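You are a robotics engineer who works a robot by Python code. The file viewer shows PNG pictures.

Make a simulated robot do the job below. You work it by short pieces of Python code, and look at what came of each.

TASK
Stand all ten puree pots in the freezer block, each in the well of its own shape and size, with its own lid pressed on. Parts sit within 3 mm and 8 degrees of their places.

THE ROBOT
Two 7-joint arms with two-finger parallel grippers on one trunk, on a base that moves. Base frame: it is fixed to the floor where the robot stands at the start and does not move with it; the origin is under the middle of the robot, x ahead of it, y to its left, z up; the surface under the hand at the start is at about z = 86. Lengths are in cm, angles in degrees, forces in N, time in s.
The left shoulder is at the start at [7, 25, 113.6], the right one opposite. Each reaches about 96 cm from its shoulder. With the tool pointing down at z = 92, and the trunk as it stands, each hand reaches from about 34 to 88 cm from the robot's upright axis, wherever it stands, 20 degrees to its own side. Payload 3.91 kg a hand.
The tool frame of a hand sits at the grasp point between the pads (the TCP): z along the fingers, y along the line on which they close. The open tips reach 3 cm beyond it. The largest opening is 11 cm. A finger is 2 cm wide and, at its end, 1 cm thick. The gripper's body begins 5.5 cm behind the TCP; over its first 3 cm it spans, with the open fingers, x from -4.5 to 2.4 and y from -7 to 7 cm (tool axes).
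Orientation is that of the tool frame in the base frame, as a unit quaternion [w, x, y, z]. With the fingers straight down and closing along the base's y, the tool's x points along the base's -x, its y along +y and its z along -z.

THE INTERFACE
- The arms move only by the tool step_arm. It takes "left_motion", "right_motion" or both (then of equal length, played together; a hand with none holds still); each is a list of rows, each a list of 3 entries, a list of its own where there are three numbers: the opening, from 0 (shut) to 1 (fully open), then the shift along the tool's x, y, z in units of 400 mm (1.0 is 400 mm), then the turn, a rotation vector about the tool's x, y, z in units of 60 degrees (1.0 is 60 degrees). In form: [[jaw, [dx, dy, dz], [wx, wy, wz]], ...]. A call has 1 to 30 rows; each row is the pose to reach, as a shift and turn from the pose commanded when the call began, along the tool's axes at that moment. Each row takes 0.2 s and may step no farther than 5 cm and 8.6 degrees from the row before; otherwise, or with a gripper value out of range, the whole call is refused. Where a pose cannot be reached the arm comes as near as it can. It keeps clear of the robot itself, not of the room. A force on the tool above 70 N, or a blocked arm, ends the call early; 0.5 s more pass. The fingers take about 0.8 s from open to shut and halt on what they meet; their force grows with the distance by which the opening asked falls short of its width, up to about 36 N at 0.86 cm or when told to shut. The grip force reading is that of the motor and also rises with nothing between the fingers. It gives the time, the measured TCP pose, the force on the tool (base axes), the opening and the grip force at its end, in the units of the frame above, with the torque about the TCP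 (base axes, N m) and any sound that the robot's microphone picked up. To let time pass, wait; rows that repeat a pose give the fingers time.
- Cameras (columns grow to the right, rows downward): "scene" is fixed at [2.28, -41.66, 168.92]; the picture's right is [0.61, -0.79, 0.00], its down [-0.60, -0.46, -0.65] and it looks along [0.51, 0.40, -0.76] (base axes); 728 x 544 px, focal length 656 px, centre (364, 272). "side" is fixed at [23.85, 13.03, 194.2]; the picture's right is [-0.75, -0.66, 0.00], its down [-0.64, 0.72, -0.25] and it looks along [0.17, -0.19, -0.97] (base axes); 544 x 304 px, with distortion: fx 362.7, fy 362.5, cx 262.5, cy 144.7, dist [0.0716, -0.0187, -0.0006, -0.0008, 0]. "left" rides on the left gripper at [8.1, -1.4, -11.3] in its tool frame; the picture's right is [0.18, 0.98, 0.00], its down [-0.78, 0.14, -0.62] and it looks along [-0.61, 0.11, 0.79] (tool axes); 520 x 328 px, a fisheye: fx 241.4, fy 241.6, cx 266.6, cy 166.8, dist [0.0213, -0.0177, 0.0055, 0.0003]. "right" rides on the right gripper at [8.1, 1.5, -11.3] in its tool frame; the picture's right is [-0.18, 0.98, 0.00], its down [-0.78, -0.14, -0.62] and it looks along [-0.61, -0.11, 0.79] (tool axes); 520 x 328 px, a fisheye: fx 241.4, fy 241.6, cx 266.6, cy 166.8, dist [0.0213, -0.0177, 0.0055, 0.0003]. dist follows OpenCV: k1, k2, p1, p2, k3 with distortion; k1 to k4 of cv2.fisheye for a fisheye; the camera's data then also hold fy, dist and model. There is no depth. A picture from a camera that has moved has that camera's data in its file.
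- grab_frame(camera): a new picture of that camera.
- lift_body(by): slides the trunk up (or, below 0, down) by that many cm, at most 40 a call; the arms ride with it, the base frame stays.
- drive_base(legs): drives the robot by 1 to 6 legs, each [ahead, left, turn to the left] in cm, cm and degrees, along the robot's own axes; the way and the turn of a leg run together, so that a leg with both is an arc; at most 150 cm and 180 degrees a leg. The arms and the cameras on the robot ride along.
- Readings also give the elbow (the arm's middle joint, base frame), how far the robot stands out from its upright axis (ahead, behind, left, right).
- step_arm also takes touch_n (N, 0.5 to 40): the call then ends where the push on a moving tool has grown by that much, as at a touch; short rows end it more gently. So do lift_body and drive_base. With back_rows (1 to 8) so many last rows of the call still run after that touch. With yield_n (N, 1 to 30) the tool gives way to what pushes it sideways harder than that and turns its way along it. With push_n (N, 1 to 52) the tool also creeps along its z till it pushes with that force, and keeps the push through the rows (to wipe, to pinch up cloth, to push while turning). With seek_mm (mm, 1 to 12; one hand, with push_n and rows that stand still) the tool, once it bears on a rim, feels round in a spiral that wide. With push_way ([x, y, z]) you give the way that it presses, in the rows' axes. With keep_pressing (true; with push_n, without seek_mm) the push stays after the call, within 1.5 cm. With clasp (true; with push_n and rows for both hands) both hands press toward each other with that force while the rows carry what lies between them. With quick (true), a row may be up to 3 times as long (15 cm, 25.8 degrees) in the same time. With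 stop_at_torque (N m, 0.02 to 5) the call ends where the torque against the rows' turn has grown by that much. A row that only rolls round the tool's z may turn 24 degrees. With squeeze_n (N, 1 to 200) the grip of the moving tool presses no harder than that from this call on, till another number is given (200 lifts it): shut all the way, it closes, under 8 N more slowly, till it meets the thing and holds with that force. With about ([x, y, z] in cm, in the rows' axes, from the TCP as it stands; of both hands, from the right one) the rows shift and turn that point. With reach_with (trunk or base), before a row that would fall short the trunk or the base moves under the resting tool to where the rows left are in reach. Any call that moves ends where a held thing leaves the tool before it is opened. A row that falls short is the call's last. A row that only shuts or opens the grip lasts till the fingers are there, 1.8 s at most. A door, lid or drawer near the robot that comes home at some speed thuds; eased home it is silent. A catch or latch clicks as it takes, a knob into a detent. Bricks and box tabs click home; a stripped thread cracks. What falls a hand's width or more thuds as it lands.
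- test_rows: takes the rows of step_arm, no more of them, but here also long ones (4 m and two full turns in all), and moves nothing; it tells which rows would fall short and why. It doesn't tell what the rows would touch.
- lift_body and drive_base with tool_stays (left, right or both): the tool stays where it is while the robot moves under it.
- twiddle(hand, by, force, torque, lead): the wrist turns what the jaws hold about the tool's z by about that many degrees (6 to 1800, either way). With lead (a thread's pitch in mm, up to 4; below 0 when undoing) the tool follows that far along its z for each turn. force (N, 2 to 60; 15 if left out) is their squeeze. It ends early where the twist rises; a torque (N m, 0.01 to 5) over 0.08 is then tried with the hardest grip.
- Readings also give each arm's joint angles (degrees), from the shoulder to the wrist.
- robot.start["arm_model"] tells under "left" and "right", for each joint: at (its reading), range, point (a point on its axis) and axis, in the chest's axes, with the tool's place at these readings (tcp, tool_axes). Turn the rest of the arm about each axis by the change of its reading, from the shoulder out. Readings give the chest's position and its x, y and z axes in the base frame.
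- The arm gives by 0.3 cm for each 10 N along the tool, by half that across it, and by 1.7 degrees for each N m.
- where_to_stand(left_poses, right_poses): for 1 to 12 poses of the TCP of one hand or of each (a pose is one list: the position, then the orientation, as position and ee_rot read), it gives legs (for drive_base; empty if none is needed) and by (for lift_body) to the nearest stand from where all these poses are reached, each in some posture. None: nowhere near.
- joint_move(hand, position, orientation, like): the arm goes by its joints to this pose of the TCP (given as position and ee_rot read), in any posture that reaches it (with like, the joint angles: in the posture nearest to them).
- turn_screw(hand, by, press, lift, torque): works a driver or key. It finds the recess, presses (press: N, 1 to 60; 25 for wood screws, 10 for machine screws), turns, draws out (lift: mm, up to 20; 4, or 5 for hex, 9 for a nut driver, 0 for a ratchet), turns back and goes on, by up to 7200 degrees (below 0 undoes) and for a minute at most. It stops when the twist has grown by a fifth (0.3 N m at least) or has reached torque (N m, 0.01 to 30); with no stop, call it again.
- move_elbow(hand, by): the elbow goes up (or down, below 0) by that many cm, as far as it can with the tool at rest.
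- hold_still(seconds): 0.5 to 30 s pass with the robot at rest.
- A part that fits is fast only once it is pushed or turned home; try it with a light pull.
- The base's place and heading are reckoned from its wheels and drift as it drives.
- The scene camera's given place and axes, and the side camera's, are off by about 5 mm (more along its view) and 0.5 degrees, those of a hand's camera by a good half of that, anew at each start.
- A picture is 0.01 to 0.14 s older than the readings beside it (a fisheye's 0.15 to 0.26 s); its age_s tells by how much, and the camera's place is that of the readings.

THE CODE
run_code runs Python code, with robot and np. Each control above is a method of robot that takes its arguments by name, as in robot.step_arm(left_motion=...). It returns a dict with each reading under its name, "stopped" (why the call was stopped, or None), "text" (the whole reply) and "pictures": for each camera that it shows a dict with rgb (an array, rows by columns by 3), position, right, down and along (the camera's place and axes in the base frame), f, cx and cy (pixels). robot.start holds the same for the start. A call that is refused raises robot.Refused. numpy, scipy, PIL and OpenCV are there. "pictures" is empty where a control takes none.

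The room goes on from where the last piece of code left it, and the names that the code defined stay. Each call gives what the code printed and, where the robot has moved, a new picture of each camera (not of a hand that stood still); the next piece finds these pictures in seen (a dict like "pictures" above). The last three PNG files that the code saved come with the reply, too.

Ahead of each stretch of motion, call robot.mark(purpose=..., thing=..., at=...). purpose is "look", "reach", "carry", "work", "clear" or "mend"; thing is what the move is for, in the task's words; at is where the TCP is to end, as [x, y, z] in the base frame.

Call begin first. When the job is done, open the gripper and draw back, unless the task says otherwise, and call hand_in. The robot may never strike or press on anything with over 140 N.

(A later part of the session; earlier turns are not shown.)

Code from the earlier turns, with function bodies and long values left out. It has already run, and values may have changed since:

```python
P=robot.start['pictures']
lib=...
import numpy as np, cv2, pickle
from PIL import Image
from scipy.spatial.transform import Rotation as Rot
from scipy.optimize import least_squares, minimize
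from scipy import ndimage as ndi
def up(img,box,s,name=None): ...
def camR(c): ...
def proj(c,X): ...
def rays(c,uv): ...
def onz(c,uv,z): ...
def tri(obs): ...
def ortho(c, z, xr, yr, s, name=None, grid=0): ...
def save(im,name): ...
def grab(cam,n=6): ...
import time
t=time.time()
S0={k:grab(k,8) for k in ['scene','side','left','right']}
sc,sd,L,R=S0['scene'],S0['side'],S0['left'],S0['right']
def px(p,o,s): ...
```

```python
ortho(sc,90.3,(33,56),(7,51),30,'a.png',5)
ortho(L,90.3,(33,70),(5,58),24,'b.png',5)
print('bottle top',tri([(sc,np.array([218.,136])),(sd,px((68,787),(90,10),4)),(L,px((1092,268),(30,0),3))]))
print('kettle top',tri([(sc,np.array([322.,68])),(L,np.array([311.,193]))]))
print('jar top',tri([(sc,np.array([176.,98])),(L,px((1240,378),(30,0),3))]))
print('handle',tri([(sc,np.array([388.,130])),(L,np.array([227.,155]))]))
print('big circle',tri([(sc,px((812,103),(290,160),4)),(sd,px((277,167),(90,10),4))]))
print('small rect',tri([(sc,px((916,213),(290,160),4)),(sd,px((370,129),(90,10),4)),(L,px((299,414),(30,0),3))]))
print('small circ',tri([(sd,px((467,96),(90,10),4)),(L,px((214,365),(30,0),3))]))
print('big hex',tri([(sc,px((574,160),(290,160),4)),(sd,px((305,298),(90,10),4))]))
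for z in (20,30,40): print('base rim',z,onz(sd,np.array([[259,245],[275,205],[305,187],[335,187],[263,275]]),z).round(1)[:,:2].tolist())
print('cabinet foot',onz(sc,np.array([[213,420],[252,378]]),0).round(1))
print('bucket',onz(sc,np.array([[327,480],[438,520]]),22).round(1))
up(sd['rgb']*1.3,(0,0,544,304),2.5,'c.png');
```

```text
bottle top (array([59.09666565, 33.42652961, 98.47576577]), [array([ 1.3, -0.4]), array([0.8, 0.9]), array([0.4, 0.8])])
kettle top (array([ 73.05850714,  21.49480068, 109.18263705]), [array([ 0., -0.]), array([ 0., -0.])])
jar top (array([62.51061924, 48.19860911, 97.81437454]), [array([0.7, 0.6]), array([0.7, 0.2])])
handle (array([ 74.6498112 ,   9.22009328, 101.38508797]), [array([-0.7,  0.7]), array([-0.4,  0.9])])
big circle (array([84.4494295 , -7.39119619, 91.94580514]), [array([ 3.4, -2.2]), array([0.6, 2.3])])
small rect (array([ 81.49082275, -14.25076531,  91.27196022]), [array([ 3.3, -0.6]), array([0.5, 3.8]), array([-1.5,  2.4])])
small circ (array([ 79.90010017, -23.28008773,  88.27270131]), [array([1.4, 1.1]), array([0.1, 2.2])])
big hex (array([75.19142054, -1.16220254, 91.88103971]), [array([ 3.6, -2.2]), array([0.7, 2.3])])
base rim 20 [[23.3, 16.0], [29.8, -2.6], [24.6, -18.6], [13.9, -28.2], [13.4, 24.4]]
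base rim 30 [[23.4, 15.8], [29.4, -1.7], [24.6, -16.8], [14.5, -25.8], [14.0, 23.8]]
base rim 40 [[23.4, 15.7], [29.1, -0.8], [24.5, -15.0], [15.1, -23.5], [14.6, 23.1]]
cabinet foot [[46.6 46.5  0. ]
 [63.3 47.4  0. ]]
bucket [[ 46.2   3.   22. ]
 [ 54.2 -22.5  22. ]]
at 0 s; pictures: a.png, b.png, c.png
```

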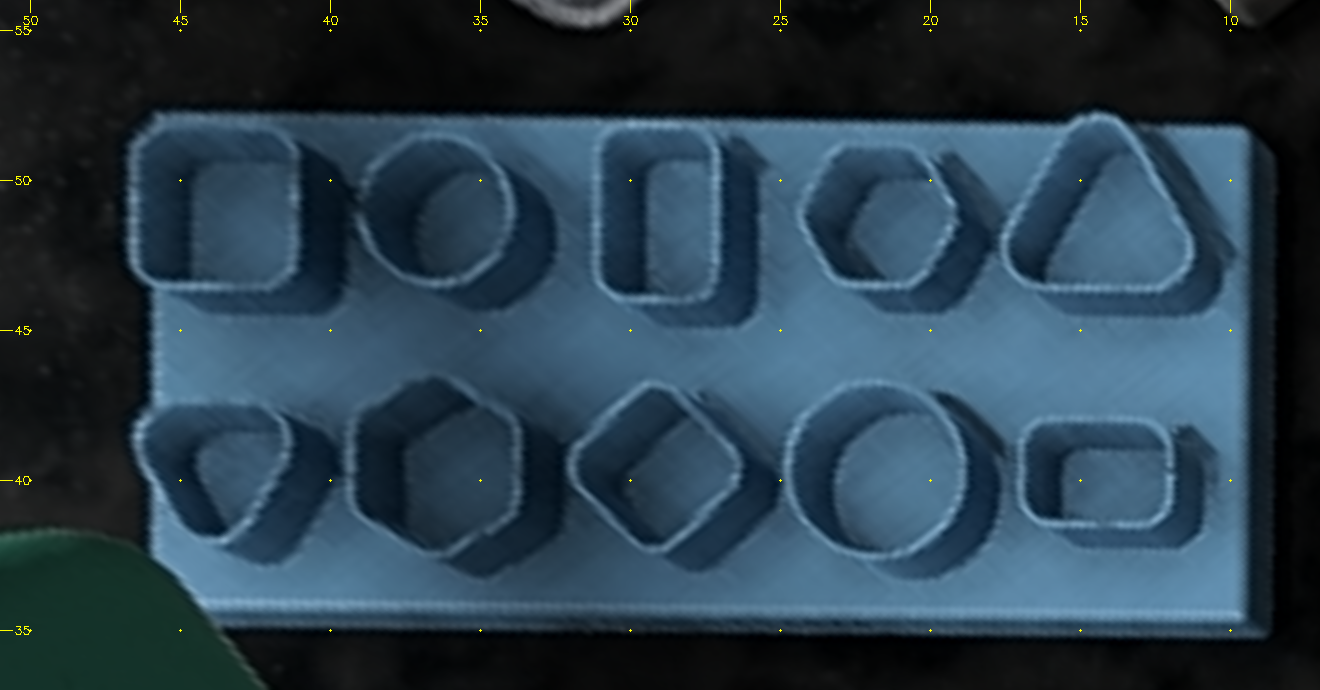

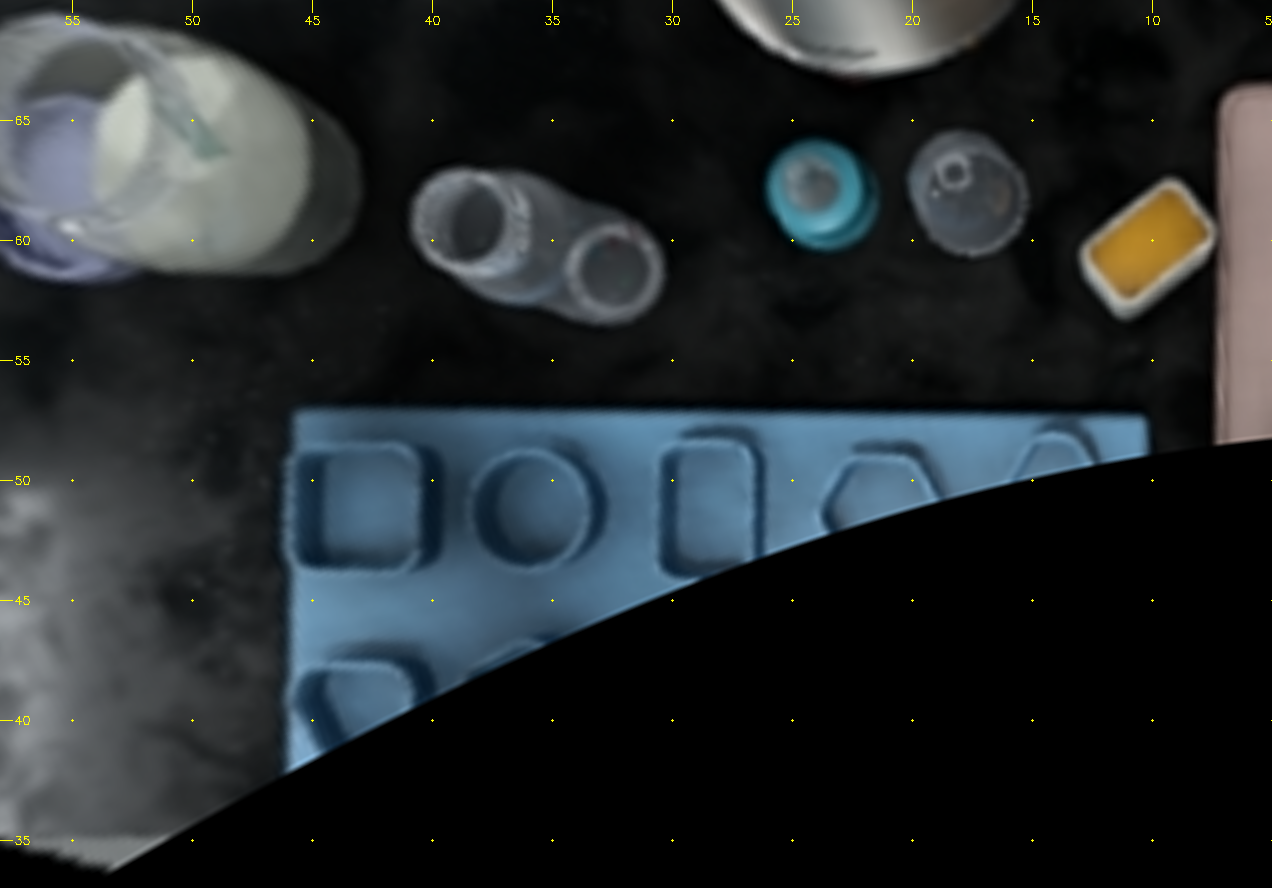

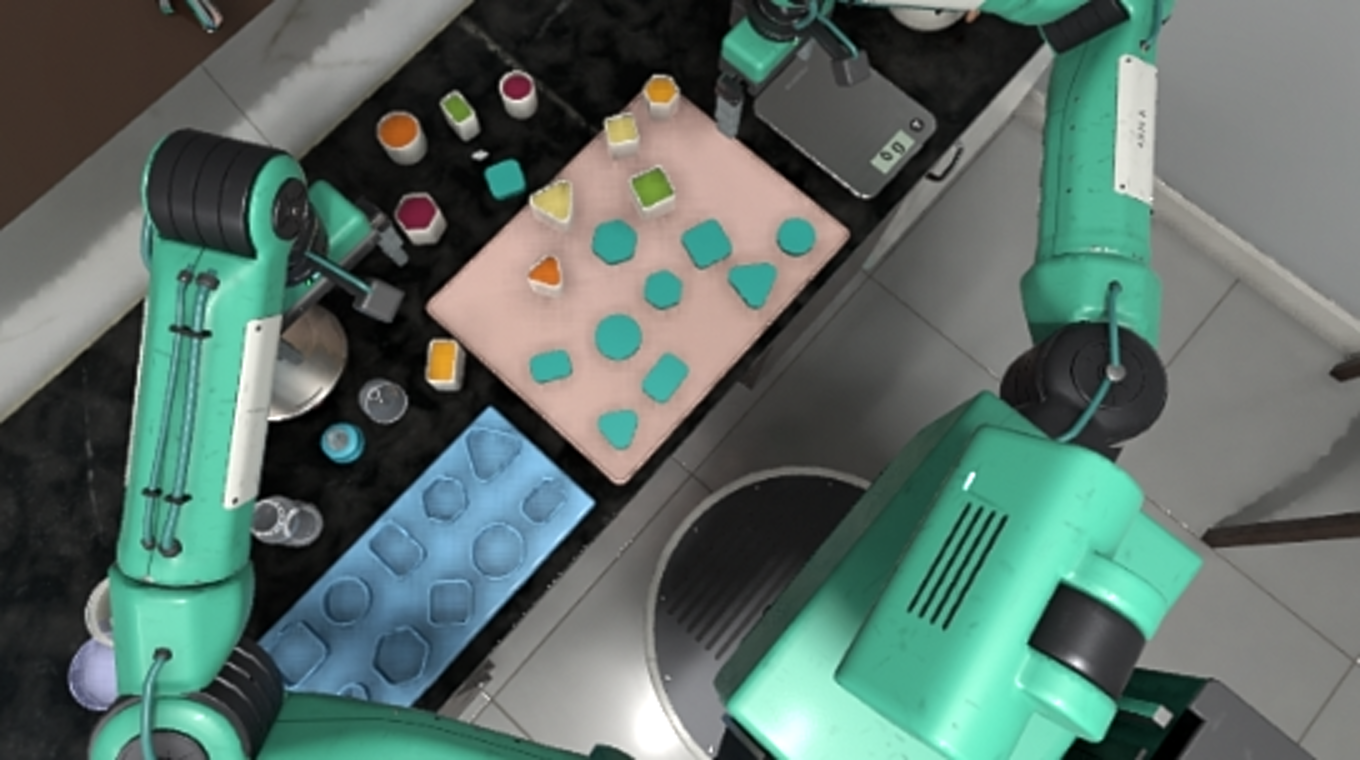

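```python
print('baseboard',onz(sd,np.array([[1130,205],[1360,350]])/2.5,0).round(1),'leg',onz(sd,np.array([1205,537])/2.5,0).round(1))
for z in (135,145,155): print('wall cab',onz(sd,np.array([[0,235],[270,0]])/2.5,z).round(1).tolist())
print('wall foot',onz(sd,np.array([[0,420],[470,5]])/2.5,86).round(1).tolist())
lib2=r'''
def Ryaw(yaw):  # fingers down; yaw 0 = closing along base y, camera toward -x
    return Rot.from_euler('z',yaw,degrees=True).as_matrix()@np.diag([-1.,1,-1])
def q_of(R):
    q=Rot.from_matrix(R).as_quat(); return [float(q[3]),float(q[0]),float(q[1]),float(q[2])]
def R_of(q): return Rot.from_quat([q[1],q[2],q[3],q[0]]).as_matrix()
def yaw_of(R): return float(np.degrees(np.arctan2(-R[0,1],R[1,1])))
def Rz(a): return Rot.from_euler('z',a,degrees=True).as_matrix()
def fk(M,q):
    R=np.eye(3); t=np.zeros(3); pts=[]
    for i in range(7):
        a=np.array(M['axis'][i]); a=a/np.linalg.norm(a); p=np.array(M['point'][i]); pts.append(R@p+t)
        Ri=Rot.from_rotvec(a*np.radians(q[i]-M['at'][i])).as_matrix()
        t=R@(p-Ri@p)+t; R=R@Ri
    return R@np.array(M['tcp'])+t, R@np.array(M['tool_axes']).T, np.array(pts)
def ik(M,p,R,q0,w=0.003):
    lo,hi=np.array(M['range']).T
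    def f(q):
        a,b,_=fk(M,q); return np.r_[a-p,30*Rot.from_matrix(b@R.T).as_rotvec(),w*(q-q0)[:5]]
    r=least_squares(f,np.clip(q0,lo+.1,hi-.1),bounds=(lo-np.r_[np.zeros(6),400],hi+np.r_[np.zeros(6),400]))
    return r.x,np.linalg.norm(r.fun[:6])
'''
open('lib.py','a').write(lib2); exec(lib2)
MR=robot.start['arm_model']['right']; ML=robot.start['arm_model']['left']
tg={'bigcirc':(84.5,-7.4,92),'smcirc':(79,-22,92),'bigrect':(60,10,92),'smhex':(64,-33,92),'lid tri':(40,-23,89.6),'lid rect':(40,-6,89.6),'lid circ':(40,-31,89.6),'lid tri hi':(40,-23,100),'w1':(49,43.3,94),'w2':(40.5,43.3,94),'w3':(40.5,14,94),'w4':(49,14,94),'w3hi':(40.5,14,103)}
for (bx,by,h,dz) in [(0,0,25,10),(0,0,30,12),(-3,3,28,8)]:
    print(bx,by,h,dz); poses=[]
    for k,p in tg.items():
        pb=Rz(-h)@(np.array(p)-[bx,by,dz]); 
        q,e=ik(MR,pb-[0.44,0,113.65],Ryaw(-h),np.array(MR['at']))
        print('  ',k,q.round(0),round(e,2),'elbow',(Rz(h)@fk(MR,q)[2][3]+[bx,by,113.65+dz]).round(0))
        poses.append(list(map(float,pb))+q_of(Ryaw(-h)))
    print(robot.where_to_stand(right_poses=poses[:12])['text'])
```

```text
baseboard [[   1.3 -123.7    0. ]
 [ -54.  -127.     0. ]] leg [-52.  -71.9   0. ]
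wall cab [[73.1, 24.4, 135.0], [73.5, -0.1, 135.0]]
wall cab [[64.8, 22.5, 145.0], [65.1, 2.1, 145.0]]
wall cab [[56.5, 20.6, 155.0], [56.7, 4.3, 155.0]]
wall foot [[95.4, 48.6, 86.0], [94.4, -28.5, 86.0]]
0 0 25 10
   bigcirc [  75.   41.  -82.   56.  -98.   83. -140.] 0.0 elbow [ 55. -29. 116.]
   smcirc [  71.   62.  -80.   75.  -97.   80. -142.] 0.0 elbow [ 49. -43. 117.]
   bigrect [  73.   37.  -86.   97. -104.   85.  -94.] 0.0 elbow [ 55. -27. 114.]
   smhex [  66.   89.  -85.  104.  -95.   72. -139.] 0.0 elbow [ 36. -55. 123.]
   lid tri [  57.   93.  -95.  144. -121.   67.  -98.] 0.0 elbow [ 33. -56. 124.]
   lid rect [  61.   59.  -91.  139. -119.   84.  -74.] 0.0 elbow [ 48. -42. 113.]
   lid circ [  57.  107.  -99.  141. -117.   58. -115.] 0.0 elbow [ 25. -59. 129.]
   lid tri hi [  83.   99.  -96.  144.  -96.   82. -110.] 3.3 elbow [ 30. -58. 124.]
   w1 [  79.  -13.  -90.   50. -100.   85.  -91.] 0.0 elbow [ 46.   6. 116.]
   w2 [  78.  -14.  -92.   62. -100.   86.  -78.] 0.0 elbow [ 46.   7. 116.]
   w3 [  73.   27.  -90.  119. -107.   91.  -63.] 0.0 elbow [ 55. -20. 113.]
   w4 [  74.   31.  -88.  110. -105.   89.  -77.] 0.0 elbow [ 55. -23. 114.]
   w3hi [ 80.  27. -82. 122. -96.  97. -61.] 0.0 elbow [ 56. -19. 118.]
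legs: [[7.5, 7.5, 0.0], [0.0, 0.0, 15.0]]
by: 10.0
0 0 30 12
   bigcirc [  72.   49.  -82.   61.  -98.   80. -139.] 0.0 elbow [ 56. -30. 118.]
   smcirc [  67.   70.  -82.   78.  -95.   76. -142.] 0.0 elbow [ 49. -43. 120.]
   bigrect [  71.   44.  -87.  101. -105.   83.  -93.] 0.0 elbow [ 56. -27. 116.]
   smhex [  63.   95.  -88.  105.  -94.   65. -139.] 0.0 elbow [ 37. -54. 127.]
   lid tri [  54.   99. -100.  144. -127.   60.  -95.] 0.0 elbow [ 35. -55. 128.]
   lid rect [  58.   65.  -93.  140. -124.   81.  -72.] 0.0 elbow [ 49. -41. 116.]
   lid circ [  55.  112. -105.  140. -123.   51. -112.] 0.0 elbow [ 28. -57. 133.]
   lid tri hi [  82.  107. -101.  144. -100.   78. -113.] 4.01 elbow [ 29. -57. 127.]
   w1 [  77.   -6.  -90.   57. -101.   84.  -87.] 0.0 elbow [ 49.   6. 117.]
   w2 [  77.   -7.  -92.   67. -102.   85.  -75.] 0.0 elbow [ 48.   7. 117.]
   w3 [  70.   33.  -91.  122. -110.   89.  -61.] 0.0 elbow [ 56. -19. 114.]
   w4 [  71.   37.  -88.  113. -107.   87.  -75.] 0.0 elbow [ 57. -22. 115.]
   w3hi [ 77.  33. -83. 125. -99.  96. -59.] 0.0 elbow [ 57. -19. 118.]
legs: [[0.0, 0.0, 30.0]]
by: 10.0
-3 3 28 8
   bigcirc [  76.   46.  -80.   52.  -97.   84. -146.] 0.0 elbow [ 53. -27. 115.]
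   smcirc [  71.   66.  -79.   70.  -95.   82. -149.] 0.0 elbow [ 46. -40. 116.]
   bigrect [  73.   45.  -84.   99. -102.   87.  -98.] 0.0 elbow [ 52. -26. 114.]
   smhex [  67.   93.  -84.   99.  -91.   73. -146.] 0.0 elbow [ 33. -51. 122.]
   lid tri [  60.  104.  -94.  142. -113.   64. -109.] 0.0 elbow [ 27. -54. 125.]
   lid rect [  62.   71.  -88.  140. -115.   82.  -81.] 0.0 elbow [ 44. -43. 115.]
   lid circ [  60.  115.  -98.  137. -108.   57. -126.] 0.0 elbow [ 20. -55. 129.]
   lid tri hi [  77.  110.  -86.  144.  -93.   82. -118.] 1.22 elbow [ 22. -55. 125.]
   w1 [ 80.  -3. -88.  60. -99.  87. -89.] 0.0 elbow [ 47.   6. 115.]
   w2 [  80.   -4.  -90.   71. -100.   88.  -77.] 0.0 elbow [ 47.   7. 115.]
   w3 [  73.   37.  -86.  123. -105.   92.  -67.] 0.0 elbow [ 53. -21. 112.]
   w4 [  74.   40.  -84.  113. -103.   90.  -80.] 0.0 elbow [ 53. -23. 113.]
   w3hi [ 80.  37. -79. 125. -94.  99. -65.] 0.0 elbow [ 54. -20. 116.]
legs: [[0.0, 0.0, 30.0]]
by: 10.0
at 0 s; pictures: scene, side
```

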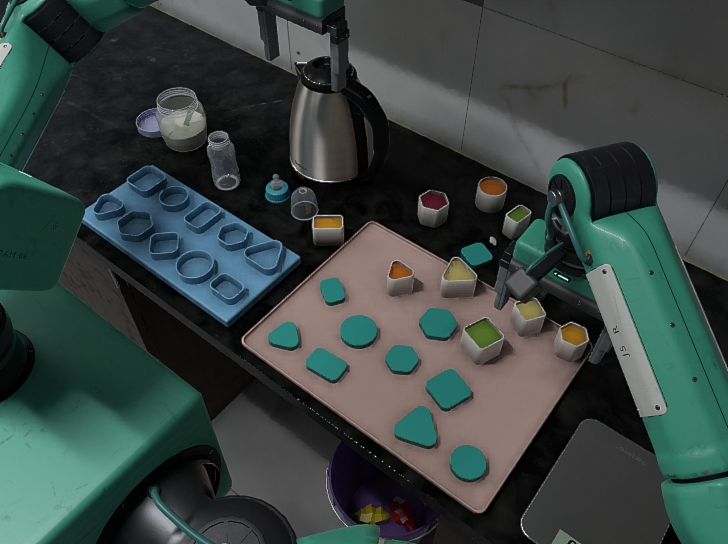

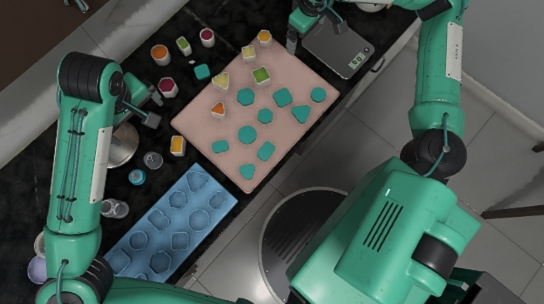

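```python
st=robot.start
def rowto(p0,R0,p,R,jaw):
    return [float(jaw),[float(v) for v in R0.T@(np.array(p)-p0)/40],[float(v) for v in np.degrees(Rot.from_matrix(R0.T@R).as_rotvec())/60]]
p0=np.array(st['right_position']); R0=R_of(st['right_ee_rot'])
for (bx,by,h,dz) in [(-3,3,28,8)]:
    for k,p in tg.items():
        pb=Rz(-h)@(np.array(p)-[bx,by,dz])
        r=robot.test_rows(right_motion=[rowto(p0,R0,pb,Ryaw(-h),1)])
        print(k,pb.round(0),r['text'][:400].replace('\n',' | '))
        print('     ',robot.where_to_stand(right_poses=[list(map(float,pb))+q_of(Ryaw(-h))])['text'].replace('\n',' | '))
```

```text
bigcirc [ 72. -50.  84.] every row is in reach
      legs: [[7.5, -7.5, 0.0]] | by: 0.0
smcirc [ 61. -61.  84.] every row is in reach
      legs: [[0.0, -7.5, 0.0]] | by: 0.0
bigrect [ 59. -23.  84.] every row is in reach
      legs: [] | by: 0.0
smhex [ 42. -63.  84.] every row is in reach
      legs: [] | by: 0.0
lid tri [ 26. -43.  82.] every row is in reach
      legs: [] | by: 0.0
lid rect [ 34. -28.  82.] every row is in reach
      legs: [] | by: 0.0
lid circ [ 22. -50.  82.] every row is in reach
      legs: [] | by: 0.0
lid tri hi [ 26. -43.  92.] right hand would fall short: row 1 (row 1: joint 4 at its end (1 is at the shoulder); short by 5.4 cm and 5.0 degrees; the last pose is in reach with the trunk moved by 10.0 cm; with reach_with the robot looks for a place from which the rows are in reach)
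      legs: [] | by: 10.0
w1 [65. 11. 86.] every row is in reach
      legs: [[7.5, 7.5, 0.0]] | by: 0.0
w2 [57. 15. 86.] every row is in reach
      legs: [[7.5, 0.0, 0.0]] | by: 0.0
w3 [ 44. -11.  86.] every row is in reach
      legs: [] | by: 0.0
w4 [ 51. -15.  86.] every row is in reach
      legs: [] | by: 0.0
w3hi [ 44. -11.  95.] every row is in reach
      legs: [] | by: 0.0
at 0 s; pictures: scene, side
```

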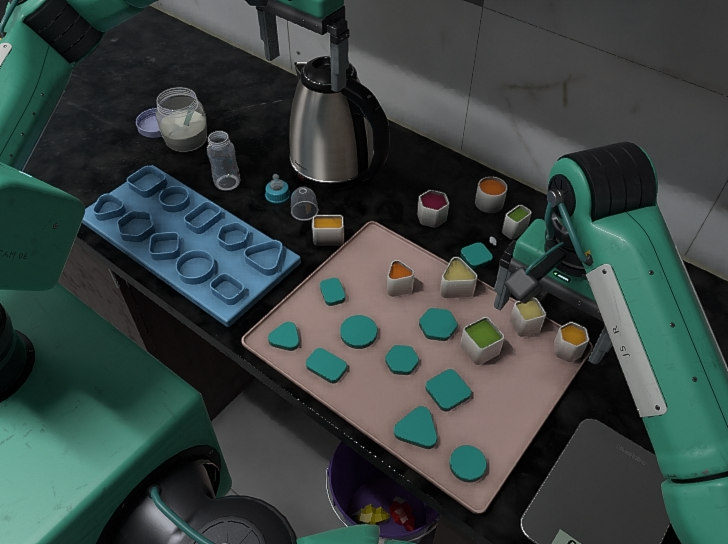

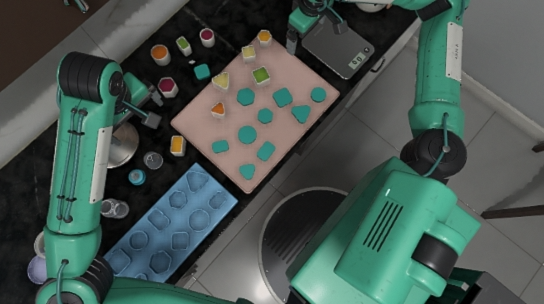

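```python
lib3=r'''
from scipy.special import erf
NS={'tri':3,'sq':4,'rect':4,'hex':6,'circ':0}
def core(o):
    n=NS[o['s']]; ang=np.radians(o['th'])+np.arange(n)*2*np.pi/n
    N=np.stack([np.cos(ang),np.sin(ang)],1)
    a=np.array([o['a'],o['b']]*2) if o['s']=='rect' else np.full(n,o['a'])
    a=np.maximum(a-o['r'],0.02); N2=np.roll(N,-1,0); a2=np.roll(a,-1); det=N[:,0]*N2[:,1]-N[:,1]*N2[:,0]
    V=np.stack([(a*N2[:,1]-a2*N[:,1])/det,(N[:,0]*a2-N2[:,0]*a)/det],1)
    return ang,N,a,V
def sdf(o,p):
    p=p[...,:2]-np.array([o['x'],o['y']])
    if o['s']=='circ': return np.linalg.norm(p,axis=-1)-o['a']
    ang,N,a,V=core(o); ins=(p@N.T-a).max(-1)
    A=np.roll(V,1,0); E=V-A; w=p[...,None,:]-A
    t=np.clip((w*E).sum(-1)/(E*E).sum(-1),0,1); d=np.linalg.norm(w-t[...,None]*E,axis=-1).min(-1)
    return np.where(ins<0,ins,d)-o['r']
def contour(o,d=0,step=0.2,z=None):
    z=o['z'] if z is None else z
    if o['s']=='circ':
        t=np.linspace(0,2*np.pi,int(2*np.pi*o['a']/step),endpoint=False); Nn=np.stack([np.cos(t),np.sin(t)],1); Pp=Nn*(o['a']+d)
    else:
        ang,N,a,V=core(o); n=len(ang); Pp=[];Nn=[]
        for i in range(n):
            A,B=V[i-1],V[i]; m=max(1,int(np.linalg.norm(B-A)/step)); t=(np.arange(m)+.5)/m
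            Pp.append(A+t[:,None]*(B-A)+N[i]*(o['r']+d)); Nn.append(np.tile(N[i],(m,1)))
            m=max(2,int(2*np.pi/n*max(o['r']+d,0)/step)); t=ang[i]+(np.arange(m)+.5)/m*2*np.pi/n; nn=np.stack([np.cos(t),np.sin(t)],1)
            Pp.append(B+nn*(o['r']+d)); Nn.append(nn)
        Pp=np.vstack(Pp);Nn=np.vstack(Nn)
    return np.c_[Pp+[o['x'],o['y']],np.full(len(Pp),z)],np.c_[Nn,np.zeros(len(Nn))]
def occl(c,X,O,skip):
    C=np.asarray(c['position']); bad=np.zeros(len(X),bool)
    for k,o in O.items():
        if k in skip or o['z']<=X[0,2]+0.3: continue
        if np.hypot(o['x']-X[:,0].mean(),o['y']-X[:,1].mean())>25: continue
        for z in np.linspace(max(o['z']-o['h'],X[0,2]+0.05),o['z'],6):
            t=(z-X[:,2])/(C[2]-X[:,2]); bad|=sdf(o,X+(C-X)*t[:,None])<0.3
    if 'mask' in c:
        uv=np.round(proj(c,X)).astype(int); H,W=c['mask'].shape
        bad|=c['mask'][np.clip(uv[:,1],0,H-1),np.clip(uv[:,0],0,W-1)]>0
    return bad
def samp(im,uv):
    return np.stack([ndi.map_coordinates(im[...,i],[uv[...,1],uv[...,0]],order=1,mode='nearest') for i in range(3)],-1)
def measure(c,k,O,rng=3,step=0.2,sig=0.75):
    o=O[k]; X,N=contour(o,0,step); uv=proj(c,X); H,W=c['rgb'].shape[:2]
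    T=np.c_[-N[:,1],N[:,0],N[:,2]]
    t=proj(c,X+T*.01)-uv; t/=np.linalg.norm(t,axis=1,keepdims=True); n=np.c_[t[:,1],-t[:,0]]
    g=((proj(c,X+N*.01)-uv)*n).sum(1)/.01; n*=np.sign(g)[:,None]; g=abs(g)
    ok=(uv[:,0]>5)&(uv[:,0]<W-6)&(uv[:,1]>5)&(uv[:,1]<H-6)
    if c.get('model')=='fisheye': ok&=np.hypot(uv[:,0]-c['cx'],uv[:,1]-c['cy'])<250
    if ok.sum()<6: return None
    ok&=~occl(c,X,O,[k])
    if ok.sum()<6: return None
    X,N,uv,n,t,g=X[ok],N[ok],uv[ok],n[ok],t[ok],g[ok]
    sh=np.arange(-rng,rng+.01,.125); u=np.arange(-3,3.01,.25); full=np.arange(-rng-3,rng+3.01,.125)
    pr=sum(samp(c['rgb'],uv[:,None]+n[:,None]*full[None,:,None]+t[:,None]*e) for e in(-1,0,1))/3
    idx=np.arange(len(sh))[:,None]+2*np.arange(len(u))[None]
    Y=pr[:,idx]  # pts, shifts, u, rgb
    S=lambda v:.5+.5*erf(v/sig/2**.5)
    if o['k']=='lid':
        hs=((proj(c,X-[0,0,o['h']])-uv)*n).sum(1); near=hs>1.0
        B=np.stack([np.tile(1-S(u),(len(X),1)),S(u)[None]-S(u[None]-np.where(near,hs,9)[:,None]),S(u[None]-np.where(near,hs,9)[:,None])],-1)
    else:
        w=g*o['w']/2
        B=np.stack([1-S(u[None]+w[:,None]),S(u[None]+w[:,None])-S(u[None]-w[:,None]),S(u[None]-w[:,None])],-1)
    G=np.einsum('pui,puj->pij',B,B)+1e-3*np.eye(3); Pi=np.linalg.solve(G,B.transpose(0,2,1))
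    co=np.einsum('piu,psuc->psic',Pi,Y); res=np.sqrt(((Y-np.einsum('pui,psic->psuc',B,co))**2).mean((2,3)))
    if o['k']=='lid':
        top=np.median(samp(c['rgb'],proj(c,X-N*.6)),0)
        con=np.linalg.norm(co[:,:,0]-co[:,:,1],axis=-1)/1.7
        sc_=con/(res+1.5+0.35*np.linalg.norm(co[:,:,0]-top,axis=-1))
        sc_[(hs>-0.3)&(hs<1.6)&(c.get('model')=='fisheye')]=0
    else:
        lum=co.min(-1) if o['k']=='pot' else co.mean(-1)
        d1=lum[:,:,1]-lum[:,:,0]; d2=lum[:,:,1]-lum[:,:,2]
        con=np.where((d1>3)&(d2>3),(d1+d2)/2,0); sc_=con/(res+1.5)
    j=sc_.argmax(1); ii=np.arange(len(j)); q=sc_[ii,j]
    # refine on the residual near the best score
    m=abs(np.arange(len(sh))[None]-j[:,None])<=4; j=np.where(m&(sc_>0),res,1e9).argmin(1)
    ok=(q>2.5)&(j>0)&(j<len(sh)-1)
    if ok.sum()<6: return None
    return dict(uv=(uv+n*sh[j][:,None])[ok],g=g[ok],q=q[ok])
def resid(c,o,m): return sdf(o,onz(c,m['uv'],o['z']))*m['g']
def fit1(cs,k,O,keys=('x','y','th'),rngs=(4,2.5,1.5),pri=None):
    o=O[k]; keys=[a for a in keys if not(o['s']=='circ' and a in('th','r')) and not(o['s']!='rect' and a=='b')]
    v0=np.array([o[a] for a in keys],float); sg=np.array([dict(x=1,y=1,th=20,a=.5,b=.5,r=.15,z=1)[a] for a in keys])
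    for rng in rngs:
        ms=[(c,measure(c,k,O,rng)) for c in cs]; ms=[(c,m) for c,m in ms if m]
        if not ms: return None
        def f(v):
            oo=dict(o,**dict(zip(keys,v))); return np.concatenate([resid(c,oo,m) for c,m in ms]+[(v-v0)/sg*.3])
        r=least_squares(f,[o[a] for a in keys],loss='soft_l1' if rng>2 else 'cauchy',f_scale=.4,x_scale=sg); o.update(zip(keys,map(float,r.x)))
    e=r.fun[:-len(keys)]
    return len(e),round(float(1.48*np.median(abs(e))),2)
def overlay(c,O,box=None,s=3,name=None,keys=None,pts=False,gain=1):
    H,W=c['rgb'].shape[:2]; box=box or (0,0,W,H); im=up(c['rgb']*gain,box,s).copy()
    for k,o in O.items():
        if keys and k not in keys: continue
        X,_=contour(o,0,.25); X=X[~occl(c,X,O,[k])]
        for p in (proj(c,X)-box[:2]+.5)*s-.5:
            if abs(p).max()<5000: cv2.circle(im,(int(p[0]*16),int(p[1]*16)),14,(255,0,0),-1,cv2.LINE_AA,4)
        if pts:
            m=measure(c,k,O,1.5)
            if m:
                for p in (m['uv']-box[:2]+.5)*s-.5: cv2.circle(im,(int(p[0]*16),int(p[1]*16)),12,(0,0,255) if o['k']=='pot' else (255,255,0),-1,cv2.LINE_AA,4)
    if name: save(im,name)
    return im
def adj(c,d):
    R=camR(c); R2=Rot.from_rotvec(np.radians(d[3:6])).as_matrix().T@R
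    return dict(c,position=np.asarray(c['position'])+R.T@d[:3],right=R2[0],down=R2[1],along=R2[2])
def show(O,keys=None):
    for k,o in O.items():
        if keys is None or k in keys: print('%-8s'%k,' '.join('%s=%.2f'%(a,o[a]) for a in('x','y','z','th','a','b','r') if not(a=='b' and o['s']!='rect')))
'''
open('lib.py','a').write(lib3); exec(lib3)
size={'Bsq':(2.3,0,.4),'Ssq':(1.85,0,.4),'Bcirc':(2.5,0,0),'Scirc':(2.05,0,0),'Brect':(2.55,1.6,.4),'Srect':(2.05,1.3,.4),'Bhex':(2.35,0,.4),'Shex':(1.95,0,.4),'Btri':(1.9,0,.6),'Stri':(1.5,0,.6)}
O={}
def mk(kind,n,xy,z,th):
    a,b,r=size[n]; d={'pot':0,'lid':.42,'well':.42}[kind]
    O[kind[0]+n]=dict(k=kind,s=n[1:],x=float(xy[0]),y=float(xy[1]),z=z,th=th,a=a+d,b=b+d,r=r+d,w=.2,h={'pot':4.6,'lid':.8,'well':1.8}[kind])
for n,xy,th in [('Bsq',(49.1,43.8),0),('Scirc',(49,36.5),0),('Brect',(48.9,29.1),0),('Shex',(48.8,21.7),0),('Btri',(48.7,14.3),180),('Stri',(40.65,43.9),0),('Bhex',(40.55,36.5),30),('Ssq',(40.45,29.1),45),('Bcirc',(40.35,21.8),0),('Srect',(40.25,14.4),90)]: mk('well',n,xy,90.3,th-.7)
def o2(p): return (85-p[1]/14,45-p[0]/14)
for n,p,th in [('Srect',(592,468),55),('Bcirc',(706,519),0),('Shex',(820,521),30),('Bsq',(934,521),-15),('Bhex',(829,400),25),('Stri',(591,624),-97),('Brect',(705,627),94),('Btri',(933,629),-98),('Scirc',(1048,631),0),('Ssq',(790,176),-30)]: mk('lid',n,o2(p),87,th)
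for n,p,th in [('Brect',(152,247),-52),('Bhex',(574,160),15),('Bcirc',(812,103),0),('Srect',(916,213),-15),('Stri',(440,443),0),('Btri',(677,447),-20),('Bsq',(777,692),-15),('Ssq',(960,594),38),('Shex',(1136,695),0)]:
    mk('pot',n,onz(sc,px(p,(290,160),4),91),91,th)
sc['mask']=np.zeros(sc['rgb'].shape[:2],np.uint8); cv2.fillPoly(sc['mask'],[np.array([[492,310],[498,258],[514,236],[540,216],[620,200],[620,345],[560,310],[535,300],[520,304],[505,296]])],1)
for k in O: print(k,fit1([sc],k,O,rngs=(3,2)),fit1([sc],k,O,keys=('x','y','th','a','b','r'),rngs=(2,1.5)),end='; ')
print(); show(O)
overlay(sc,O,(70,140,320,340),5,'a.png');overlay(sc,O,(260,160,620,500),3.5,'b.png');
```

```text
wBsq (95, 0.46) (96, 0.3); wScirc (76, 0.16) (77, 0.17); wBrect (89, 0.34) (84, 0.02); wShex (72, 0.36) (66, 0.17); wBtri (96, 0.29) (93, 0.06); wStri (75, 0.71) (72, 0.16); wBhex (90, 0.22) (84, 0.2); wSsq (80, 0.31) (80, 0.17); wBcirc (91, 0.18) (91, 0.16); wSrect (73, 0.23) (70, 0.16); lSrect (72, 0.55) (68, 0.32); lBcirc (91, 0.84) (88, 0.16); lShex (72, 1.04) (66, 0.12); lBsq (85, 1.25) (87, 0.13); lBhex (89, 0.81) (83, 0.16); lStri (25, 1.09) (69, 0.2); lBrect (85, 1.68) (83, 0.13); lBtri (11, 2.02) (9, 0.36); lScirc (77, 1.0) (74, 0.19); lSsq (80, 0.46) (76, 0.16); pBrect (77, 0.35) (70, 0.05); pBhex (78, 0.38) (72, 0.15); pBcirc (78, 0.28) (77, 0.17); pSrect (61, 0.25) (54, 0.04); pStri (63, 0.5) (57, 0.17); pBtri (84, 0.15) (78, 0.02); pBsq (84, 0.94) (80, 0.15); pSsq (46, 0.3) (45, 0.13); pShex (60, 0.59) (54, 0.13); 
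wBsq     x=49.20 y=43.86 z=90.30 th=-0.48 a=2.73 r=1.33
wScirc   x=49.01 y=36.48 z=90.30 th=-0.70 a=2.45 r=0.42
wBrect   x=48.95 y=29.11 z=90.30 th=-0.21 a=2.93 b=1.98 r=1.09
wShex    x=48.82 y=21.77 z=90.30 th=-0.03 a=2.32 r=1.14
wBtri    x=48.75 y=14.43 z=90.30 th=179.55 a=2.34 r=1.34
wStri    x=40.61 y=43.92 z=90.30 th=-0.37 a=2.01 r=1.39
wBhex    x=40.50 y=36.55 z=90.30 th=28.81 a=2.75 r=1.13
wSsq     x=40.42 y=29.18 z=90.30 th=44.97 a=2.24 r=1.02
wBcirc   x=40.35 y=21.82 z=90.30 th=-0.70 a=2.90 r=0.42
wSrect   x=40.26 y=14.48 z=90.30 th=88.85 a=2.48 b=1.75 r=1.12
lSrect   x=51.53 y=2.86 z=87.00 th=53.08 a=2.40 b=1.67 r=1.05
lBcirc   x=47.95 y=-5.35 z=87.00 th=0.00 a=2.82 r=0.42
lShex    x=47.84 y=-13.55 z=87.00 th=32.37 a=2.26 r=1.02
lBsq     x=47.74 y=-21.74 z=87.00 th=-20.11 a=2.59 r=1.07
lBhex    x=56.55 y=-14.21 z=87.00 th=29.81 a=2.68 r=0.98
lStri    x=40.35 y=2.92 z=87.00 th=-39.09 a=1.89 r=1.20
lBrect   x=40.26 y=-5.31 z=87.00 th=93.94 a=2.84 b=1.91 r=1.03
lBtri    x=39.84 y=-21.54 z=87.00 th=-101.04 a=2.30 r=1.02
lScirc   x=39.99 y=-29.83 z=87.00 th=0.00 a=2.37 r=0.42
lSsq     x=72.42 y=-11.43 z=87.00 th=-26.98 a=2.23 r=1.11
pBrect   x=59.99 y=10.53 z=91.00 th=-52.06 a=2.46 b=1.55 r=0.65
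pBhex    x=75.18 y=-0.57 z=91.00 th=18.03 a=2.29 r=0.65
pBcirc   x=84.45 y=-6.77 z=91.00 th=0.00 a=2.45 r=0.00
pSrect   x=81.19 y=-13.76 z=91.00 th=-10.70 a=2.00 b=1.29 r=0.67
pStri    x=58.56 y=-5.22 z=91.00 th=-6.34 a=1.55 r=0.92
pBtri    x=64.09 y=-12.60 z=91.00 th=-19.25 a=1.90 r=0.88
pBsq     x=56.36 y=-21.75 z=91.00 th=-21.81 a=2.21 r=0.70
pSsq     x=64.33 y=-24.99 z=91.00 th=55.19 a=1.81 r=0.64
pShex    x=64.13 y=-32.21 z=91.00 th=6.31 a=1.88 r=0.56
at 0 s; pictures: a.png, b.png
```

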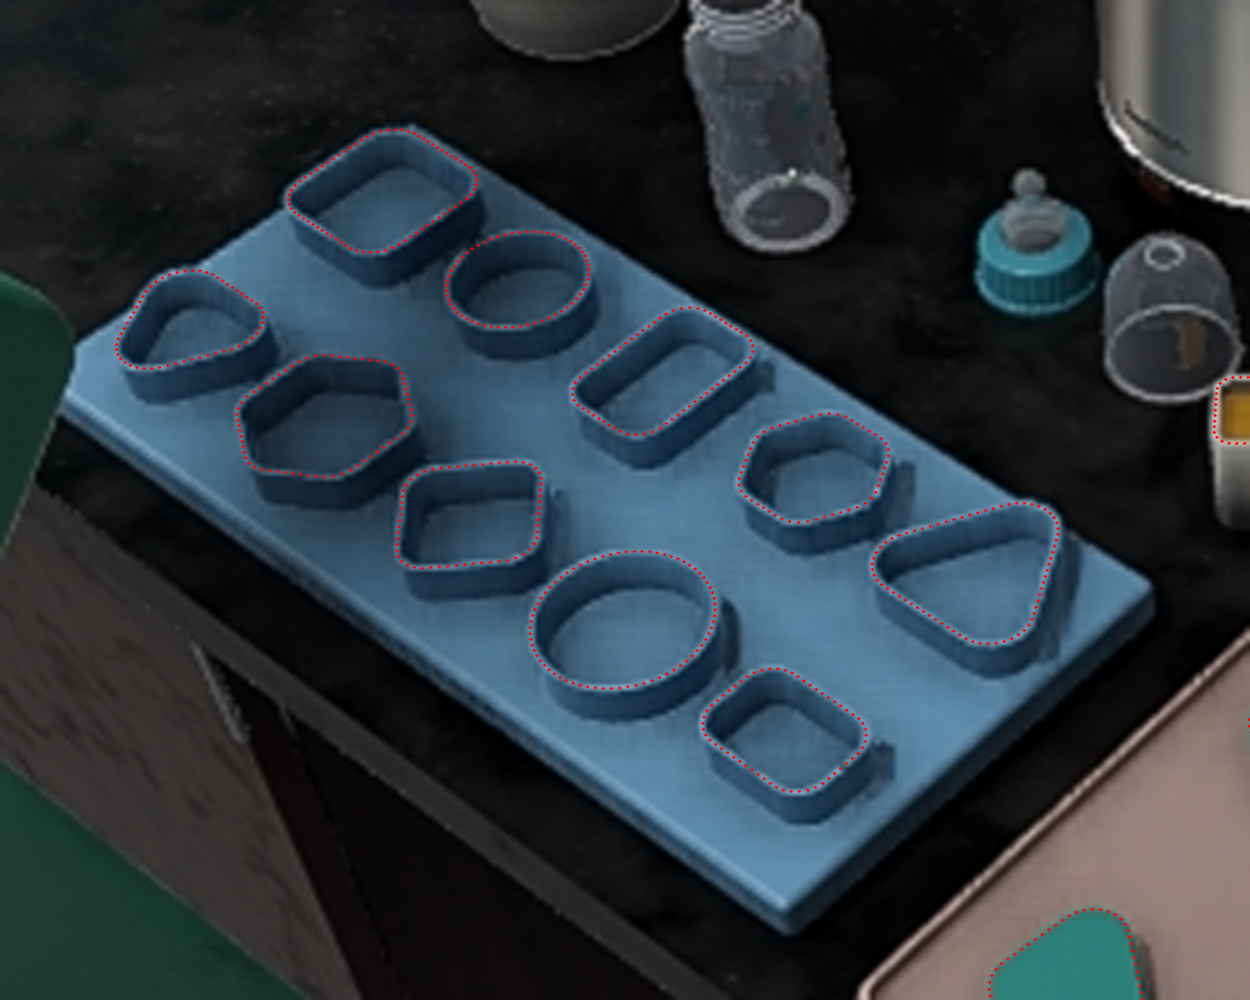

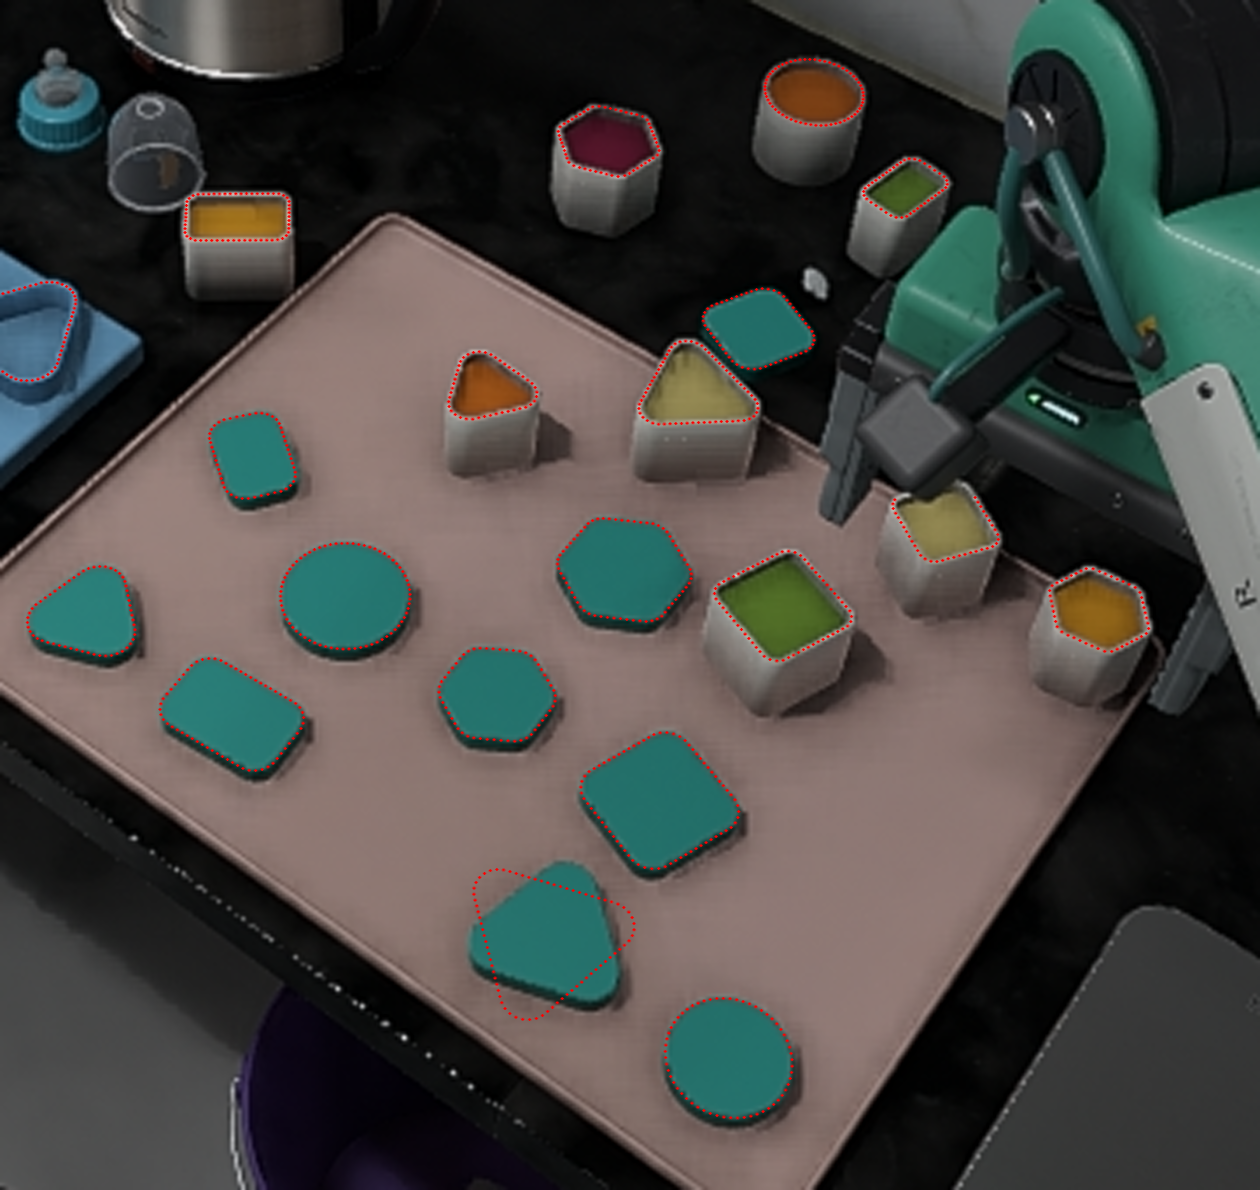

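```python
lib4=r'''
def bundle(views,O,CAL,zg,rng=1.5,iters=4,free=None,remeasure=True,verbose=True):
    """views: dict(raw=cam,cal=name,d=6-vector,sig=(cm,deg),keys=[..],occ=[..]); zg: object -> height group"""
    def cam(v): return adj(v['raw'],CAL[v['cal']]+v['d'])
    for v in views:
        if remeasure or 'ms' not in v:
            c=cam(v); Ov={k:O[k] for k in v['keys']+v.get('occ',[])}
            v['ms']={k:m for k in v['keys'] for m in [measure(c,k,Ov,rng,sig=v.get('blur',.75))] if m and len(m['g'])>=15}
    idx={}
    def I(n): return idx.setdefault(n,len(idx))
    def okeys(k):
        o=O[k]; return [a for a in('x','y','z','th','a','b','r') if not(o['s']=='circ' and a in('th','r')) and not(o['s']!='rect' and a=='b')] if (free is None or k in free) else []
    for i,v in enumerate(views):
        for j in range(6): I(('c',v['cal'],j)); I(('v',i,j))
        for k in v['ms']:
            for a in okeys(k): I(('o',k,a))
    n=len(idx)
    for it in range(iters):
        Hh=np.zeros((n,n)); gg=np.zeros(n)
        def prior(cols,co,r,s):
            co=np.array(co)/s; Hh[np.ix_(cols,cols)]+=np.outer(co,co); gg[cols]+=co*r/s
        for i,v in enumerate(views):
            d=CAL[v['cal']]+v['d']; c=adj(v['raw'],d); cs=[adj(v['raw'],d+1e-3*np.eye(6)[j]) for j in range(6)]; es=[]
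            for k,m in v['ms'].items():
                o=O[k]; r=resid(c,o,m); es.append(r)
                Jc=[(resid(cc,o,m)-r)/1e-3 for cc in cs]; ks=okeys(k)
                J=np.array(Jc+Jc+[(resid(c,dict(o,**{a:o[a]+1e-3}),m)-r)/1e-3 for a in ks]).T
                cols=[idx['c',v['cal'],j] for j in range(6)]+[idx['v',i,j] for j in range(6)]+[idx['o',k,a] for a in ks]
                w=1/(1+(r/max(.4,rng/4))**2)/v.get('px',1.0)**2*np.minimum(1,m['g']/12)
                Hh[np.ix_(cols,cols)]+=J.T@(J*w[:,None]); gg[cols]+=J.T@(w*r)
            v['err']=1.48*np.median(abs(np.concatenate(es))) if es else 0
            for j in range(6): prior([idx['v',i,j]],[1],v['d'][j],v['sig'][j//3])
        for (t,a,j),col in list(idx.items()):
            if t=='c': prior([col],[1],CAL[a][j],.5 if a in('scene','side') else .25)
            if t=='o': prior([col],[1],0,10 if j=='th' else .5)
        for gname in set(zg.values()):
            ks=[k for k in zg if zg[k]==gname and ('o',k,'z') in idx]
            for k in ks:
                co=[(kk==k)-1/len(ks) for kk in ks]; prior([idx['o',kk,'z'] for kk in ks],co,np.dot(co,[O[kk]['z'] for kk in ks]),.01)
        dx=-np.linalg.solve(Hh,gg)
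        for (t,a,j),col in idx.items():
            if t=='c': CAL[a][j]+=dx[col]
            elif t=='v': views[a]['d'][j]+=dx[col]
            else: O[a][j]+=float(dx[col])
    C=np.linalg.inv(Hh)
    if verbose:
        for a in CAL:
            if ('c',a,0) in idx: print(a,CAL[a].round(3),'+-',np.sqrt([C[idx['c',a,j],idx['c',a,j]] for j in range(6)]).round(3))
        for v in views[-8:]: print(' ',v.get('name'),len(v['ms']),round(v['err'],2),v['d'].round(2))
'''
open('lib.py','a').write(lib4); exec(lib4)
O['lBtri'].update(th=-41,r=1.25); print(fit1([sc],'lBtri',O),fit1([sc],'lBtri',O,keys=('x','y','th','a','b','r'),rngs=(2,1.5)))
# rough joint calibration from hand-picked points
pts=[[('scene',px((593,649),(290,160),4)),('side',px((622,345),(90,10),4)),('left',px((289,55),(30,0),3)),('right',px((630,366),(220,0),4))],
[('scene',px((777,692),(290,160),4)),('side',px((683,260),(90,10),4)),('left',px((169,73),(30,0),3)),('right',px((478,420),(220,0),4))],
[('scene',px((440,443),(290,160),4)),('side',px((514,395),(90,10),4)),('left',px((391,102),(30,0),3)),('right',px((853,439),(220,0),4))],
[('scene',px((152,247),(290,160),4)),('side',px((347,537),(90,10),4)),('left',px((662,151),(30,0),3)),('right',px((1083,445),(220,0),4))],
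[('scene',px((520,280),(70,140),5)),('side',px((195,922),(90,10),4)),('left',px((1120,88),(30,0),3))],
[('scene',px((916,213),(290,160),4)),('side',px((370,129),(90,10),4)),('left',px((299,414),(30,0),3))],
[('scene',px((1136,695),(290,160),4)),('side',px((697,103),(90,10),4)),('left',px((73,190),(30,0),3)),('right',px((227,639),(220,0),4))],
[('scene',px((912,808),(240,260),4)),('side',px((914,338),(90,10),4))],
[('side',px((467,96),(90,10),4)),('left',px((212,366),(30,0),3))]]
names=['scene','side','left','right']
def f(v):
    cs={n:adj(S0[n],v[6*i:6*i+6]) for i,n in enumerate(names)}; X=v[24:].reshape(-1,3)
    return np.concatenate([(proj(cs[n],X[i])-uv)/.6 for i,p in enumerate(pts) for n,uv in p]+[v[:12]/.5,v[12:24]/.25])
r=least_squares(f,np.r_[np.zeros(24),np.concatenate([tri([(S0[n],uv) for n,uv in p])[0] for p in pts])])
CAL={n:r.x[6*i:6*i+6].copy() for i,n in enumerate(names)}; print(r.x[24:].reshape(-1,3).round(2))
X=r.x[24:].reshape(-1,3); sc2=adj(sc,CAL['scene'])
for k,o in O.items():
    z={'lid':X[0,2],'pot':X[1,2],'well':X[4,2]}[o['k']]-(.3 if k in('pBrect','pBhex','pBcirc','pSrect','lSsq') else 0)
    p=onz(sc2,proj(sc,[o['x'],o['y'],o['z']]),z); o.update(x=p[0],y=p[1],z=z)
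mk('pot','Scirc',onz(adj(sd,CAL['side']),px((467,96),(90,10),4),X[1,2]-.3),X[1,2]-.3,0)
for c,polys in ((R,[[[343,106],[358,107],[381,128],[420,175],[440,200],[520,328],[60,328],[108,220],[150,160],[180,133],[196,150],[186,208],[372,180],[343,135]]]),(L,[[[176,104],[188,110],[188,135],[160,190],[350,210],[340,140],[356,133],[400,215],[450,328],[60,328],[90,190],[145,127]]])):
    c['mask']=np.zeros(c['rgb'].shape[:2],np.uint8); cv2.fillPoly(c['mask'],[np.array(p) for p in polys],1); c['mask']=cv2.dilate(c['mask'],np.ones((5,5)))
V0=[dict(name=n,raw=S0[n],cal=n,d=np.zeros(6),sig=(.03,.08) if n in('left','right') else (1e-3,1e-3),keys=[k for k in O if not(n=='side' and k in('wStri','wBsq'))],blur=.75 if n in('scene','right') else .95) for n in names]
zg={k:(o['k']+('T' if k in('pBrect','pBhex','pBcirc','pSrect','pScirc','lSsq') else '')) for k,o in O.items()}
for rng in (2.5,2,1.5): bundle(V0,O,CAL,zg,rng,verbose=rng==1.5)
show(O)
overlay(adj(R,CAL['right']),O,(220,0,520,200),4,'a.png');overlay(adj(L,CAL['left']),O,(30,0,470,160),3,'b.png');overlay(adj(sd,CAL['side']),O,(90,10,350,300),4,'c.png');
```

```text
(93, 0.47) (90, 0.27)
[[ 55.99 -15.16  87.39]
 [ 56.16 -22.63  90.83]
 [ 58.44  -6.01  90.86]
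 [ 59.97  10.07  90.47]
 [ 48.89  36.21  89.55]
 [ 81.57 -14.42  90.51]
 [ 63.96 -33.06  91.06]
 [ 39.39 -30.75  87.5 ]
 [ 78.02 -21.65  90.72]]
scene [ 0.164  0.04  -0.843 -0.298  0.13  -0.169] +- [0.247 0.256 0.228 0.138 0.133 0.113]
side [ 0.009  0.121  0.683 -0.39   0.063 -0.066] +- [0.366 0.371 0.242 0.189 0.192 0.133]
left [-0.063  0.015  0.122 -0.094 -0.072  0.022] +- [0.126 0.14  0.121 0.176 0.131 0.136]
right [ 0.178  0.02  -0.1    0.027  0.127  0.027] +- [0.13  0.142 0.129 0.177 0.16  0.138]
  scene 29 0.17 [ 0.  0. -0. -0.  0. -0.]
  side 28 0.19 [ 0.  0.  0. -0.  0. -0.]
  left 17 0.17 [-0.    0.    0.   -0.01 -0.01  0.  ]
  right 12 0.17 [ 0.    0.   -0.    0.    0.01  0.  ]
wBsq     x=48.96 y=43.65 z=89.64 th=-0.67 a=2.69 r=1.21
wScirc   x=48.88 y=36.26 z=89.64 th=-0.70 a=2.46 r=0.42
wBrect   x=48.81 y=28.87 z=89.64 th=-0.72 a=2.94 b=1.97 r=1.15
wShex    x=48.75 y=21.49 z=89.64 th=-0.60 a=2.35 r=1.16
wBtri    x=48.70 y=14.11 z=89.64 th=179.77 a=2.36 r=1.36
wStri    x=40.36 y=43.74 z=89.64 th=0.41 a=2.01 r=1.37
wBhex    x=40.28 y=36.34 z=89.64 th=29.37 a=2.77 r=1.26
wSsq     x=40.23 y=28.94 z=89.64 th=45.11 a=2.26 r=1.04
wBcirc   x=40.19 y=21.55 z=89.64 th=-0.70 a=2.93 r=0.42
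wSrect   x=40.13 y=14.15 z=89.64 th=89.28 a=2.49 b=1.77 r=1.14
lSrect   x=50.89 y=1.80 z=87.44 th=53.91 a=2.39 b=1.67 r=1.09
lBcirc   x=47.33 y=-6.36 z=87.44 th=0.00 a=2.82 r=0.42
lShex    x=47.27 y=-14.52 z=87.44 th=32.08 a=2.26 r=1.13
lBsq     x=47.19 y=-22.69 z=87.44 th=-20.26 a=2.59 r=1.06
lBhex    x=55.95 y=-15.19 z=87.44 th=29.48 a=2.68 r=1.11
lStri    x=39.72 y=1.88 z=87.44 th=-38.98 a=1.90 r=1.23
lBrect   x=39.67 y=-6.31 z=87.44 th=94.30 a=2.84 b=1.91 r=1.07
lBtri    x=39.52 y=-22.60 z=87.44 th=-42.07 a=2.23 r=1.21
lScirc   x=39.49 y=-30.78 z=87.44 th=0.00 a=2.37 r=0.42
lSsq     x=72.03 y=-12.31 z=87.15 th=-26.80 a=2.23 r=1.10
pBrect   x=59.96 y=10.10 z=90.49 th=-51.56 a=2.51 b=1.56 r=0.78
pBhex    x=75.32 y=-1.10 z=90.49 th=17.58 a=2.32 r=0.98
pBcirc   x=84.70 y=-7.33 z=90.49 th=0.00 a=2.47 r=0.00
pSrect   x=81.46 y=-14.36 z=90.49 th=-10.74 a=2.04 b=1.31 r=0.73
pStri    x=58.30 y=-5.95 z=90.91 th=-6.18 a=1.56 r=0.92
pBtri    x=63.91 y=-13.36 z=90.91 th=-19.08 a=1.92 r=0.93
pBsq     x=56.18 y=-22.55 z=90.91 th=-21.73 a=2.21 r=0.70
pSsq     x=64.21 y=-25.80 z=90.91 th=55.05 a=1.84 r=0.71
pShex    x=64.04 y=-33.05 z=90.91 th=7.68 a=1.91 r=0.76
pScirc   x=77.99 y=-21.48 z=90.49 th=0.00 a=2.00 r=0.00
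at 0 s; pictures: a.png, b.png, c.png
```

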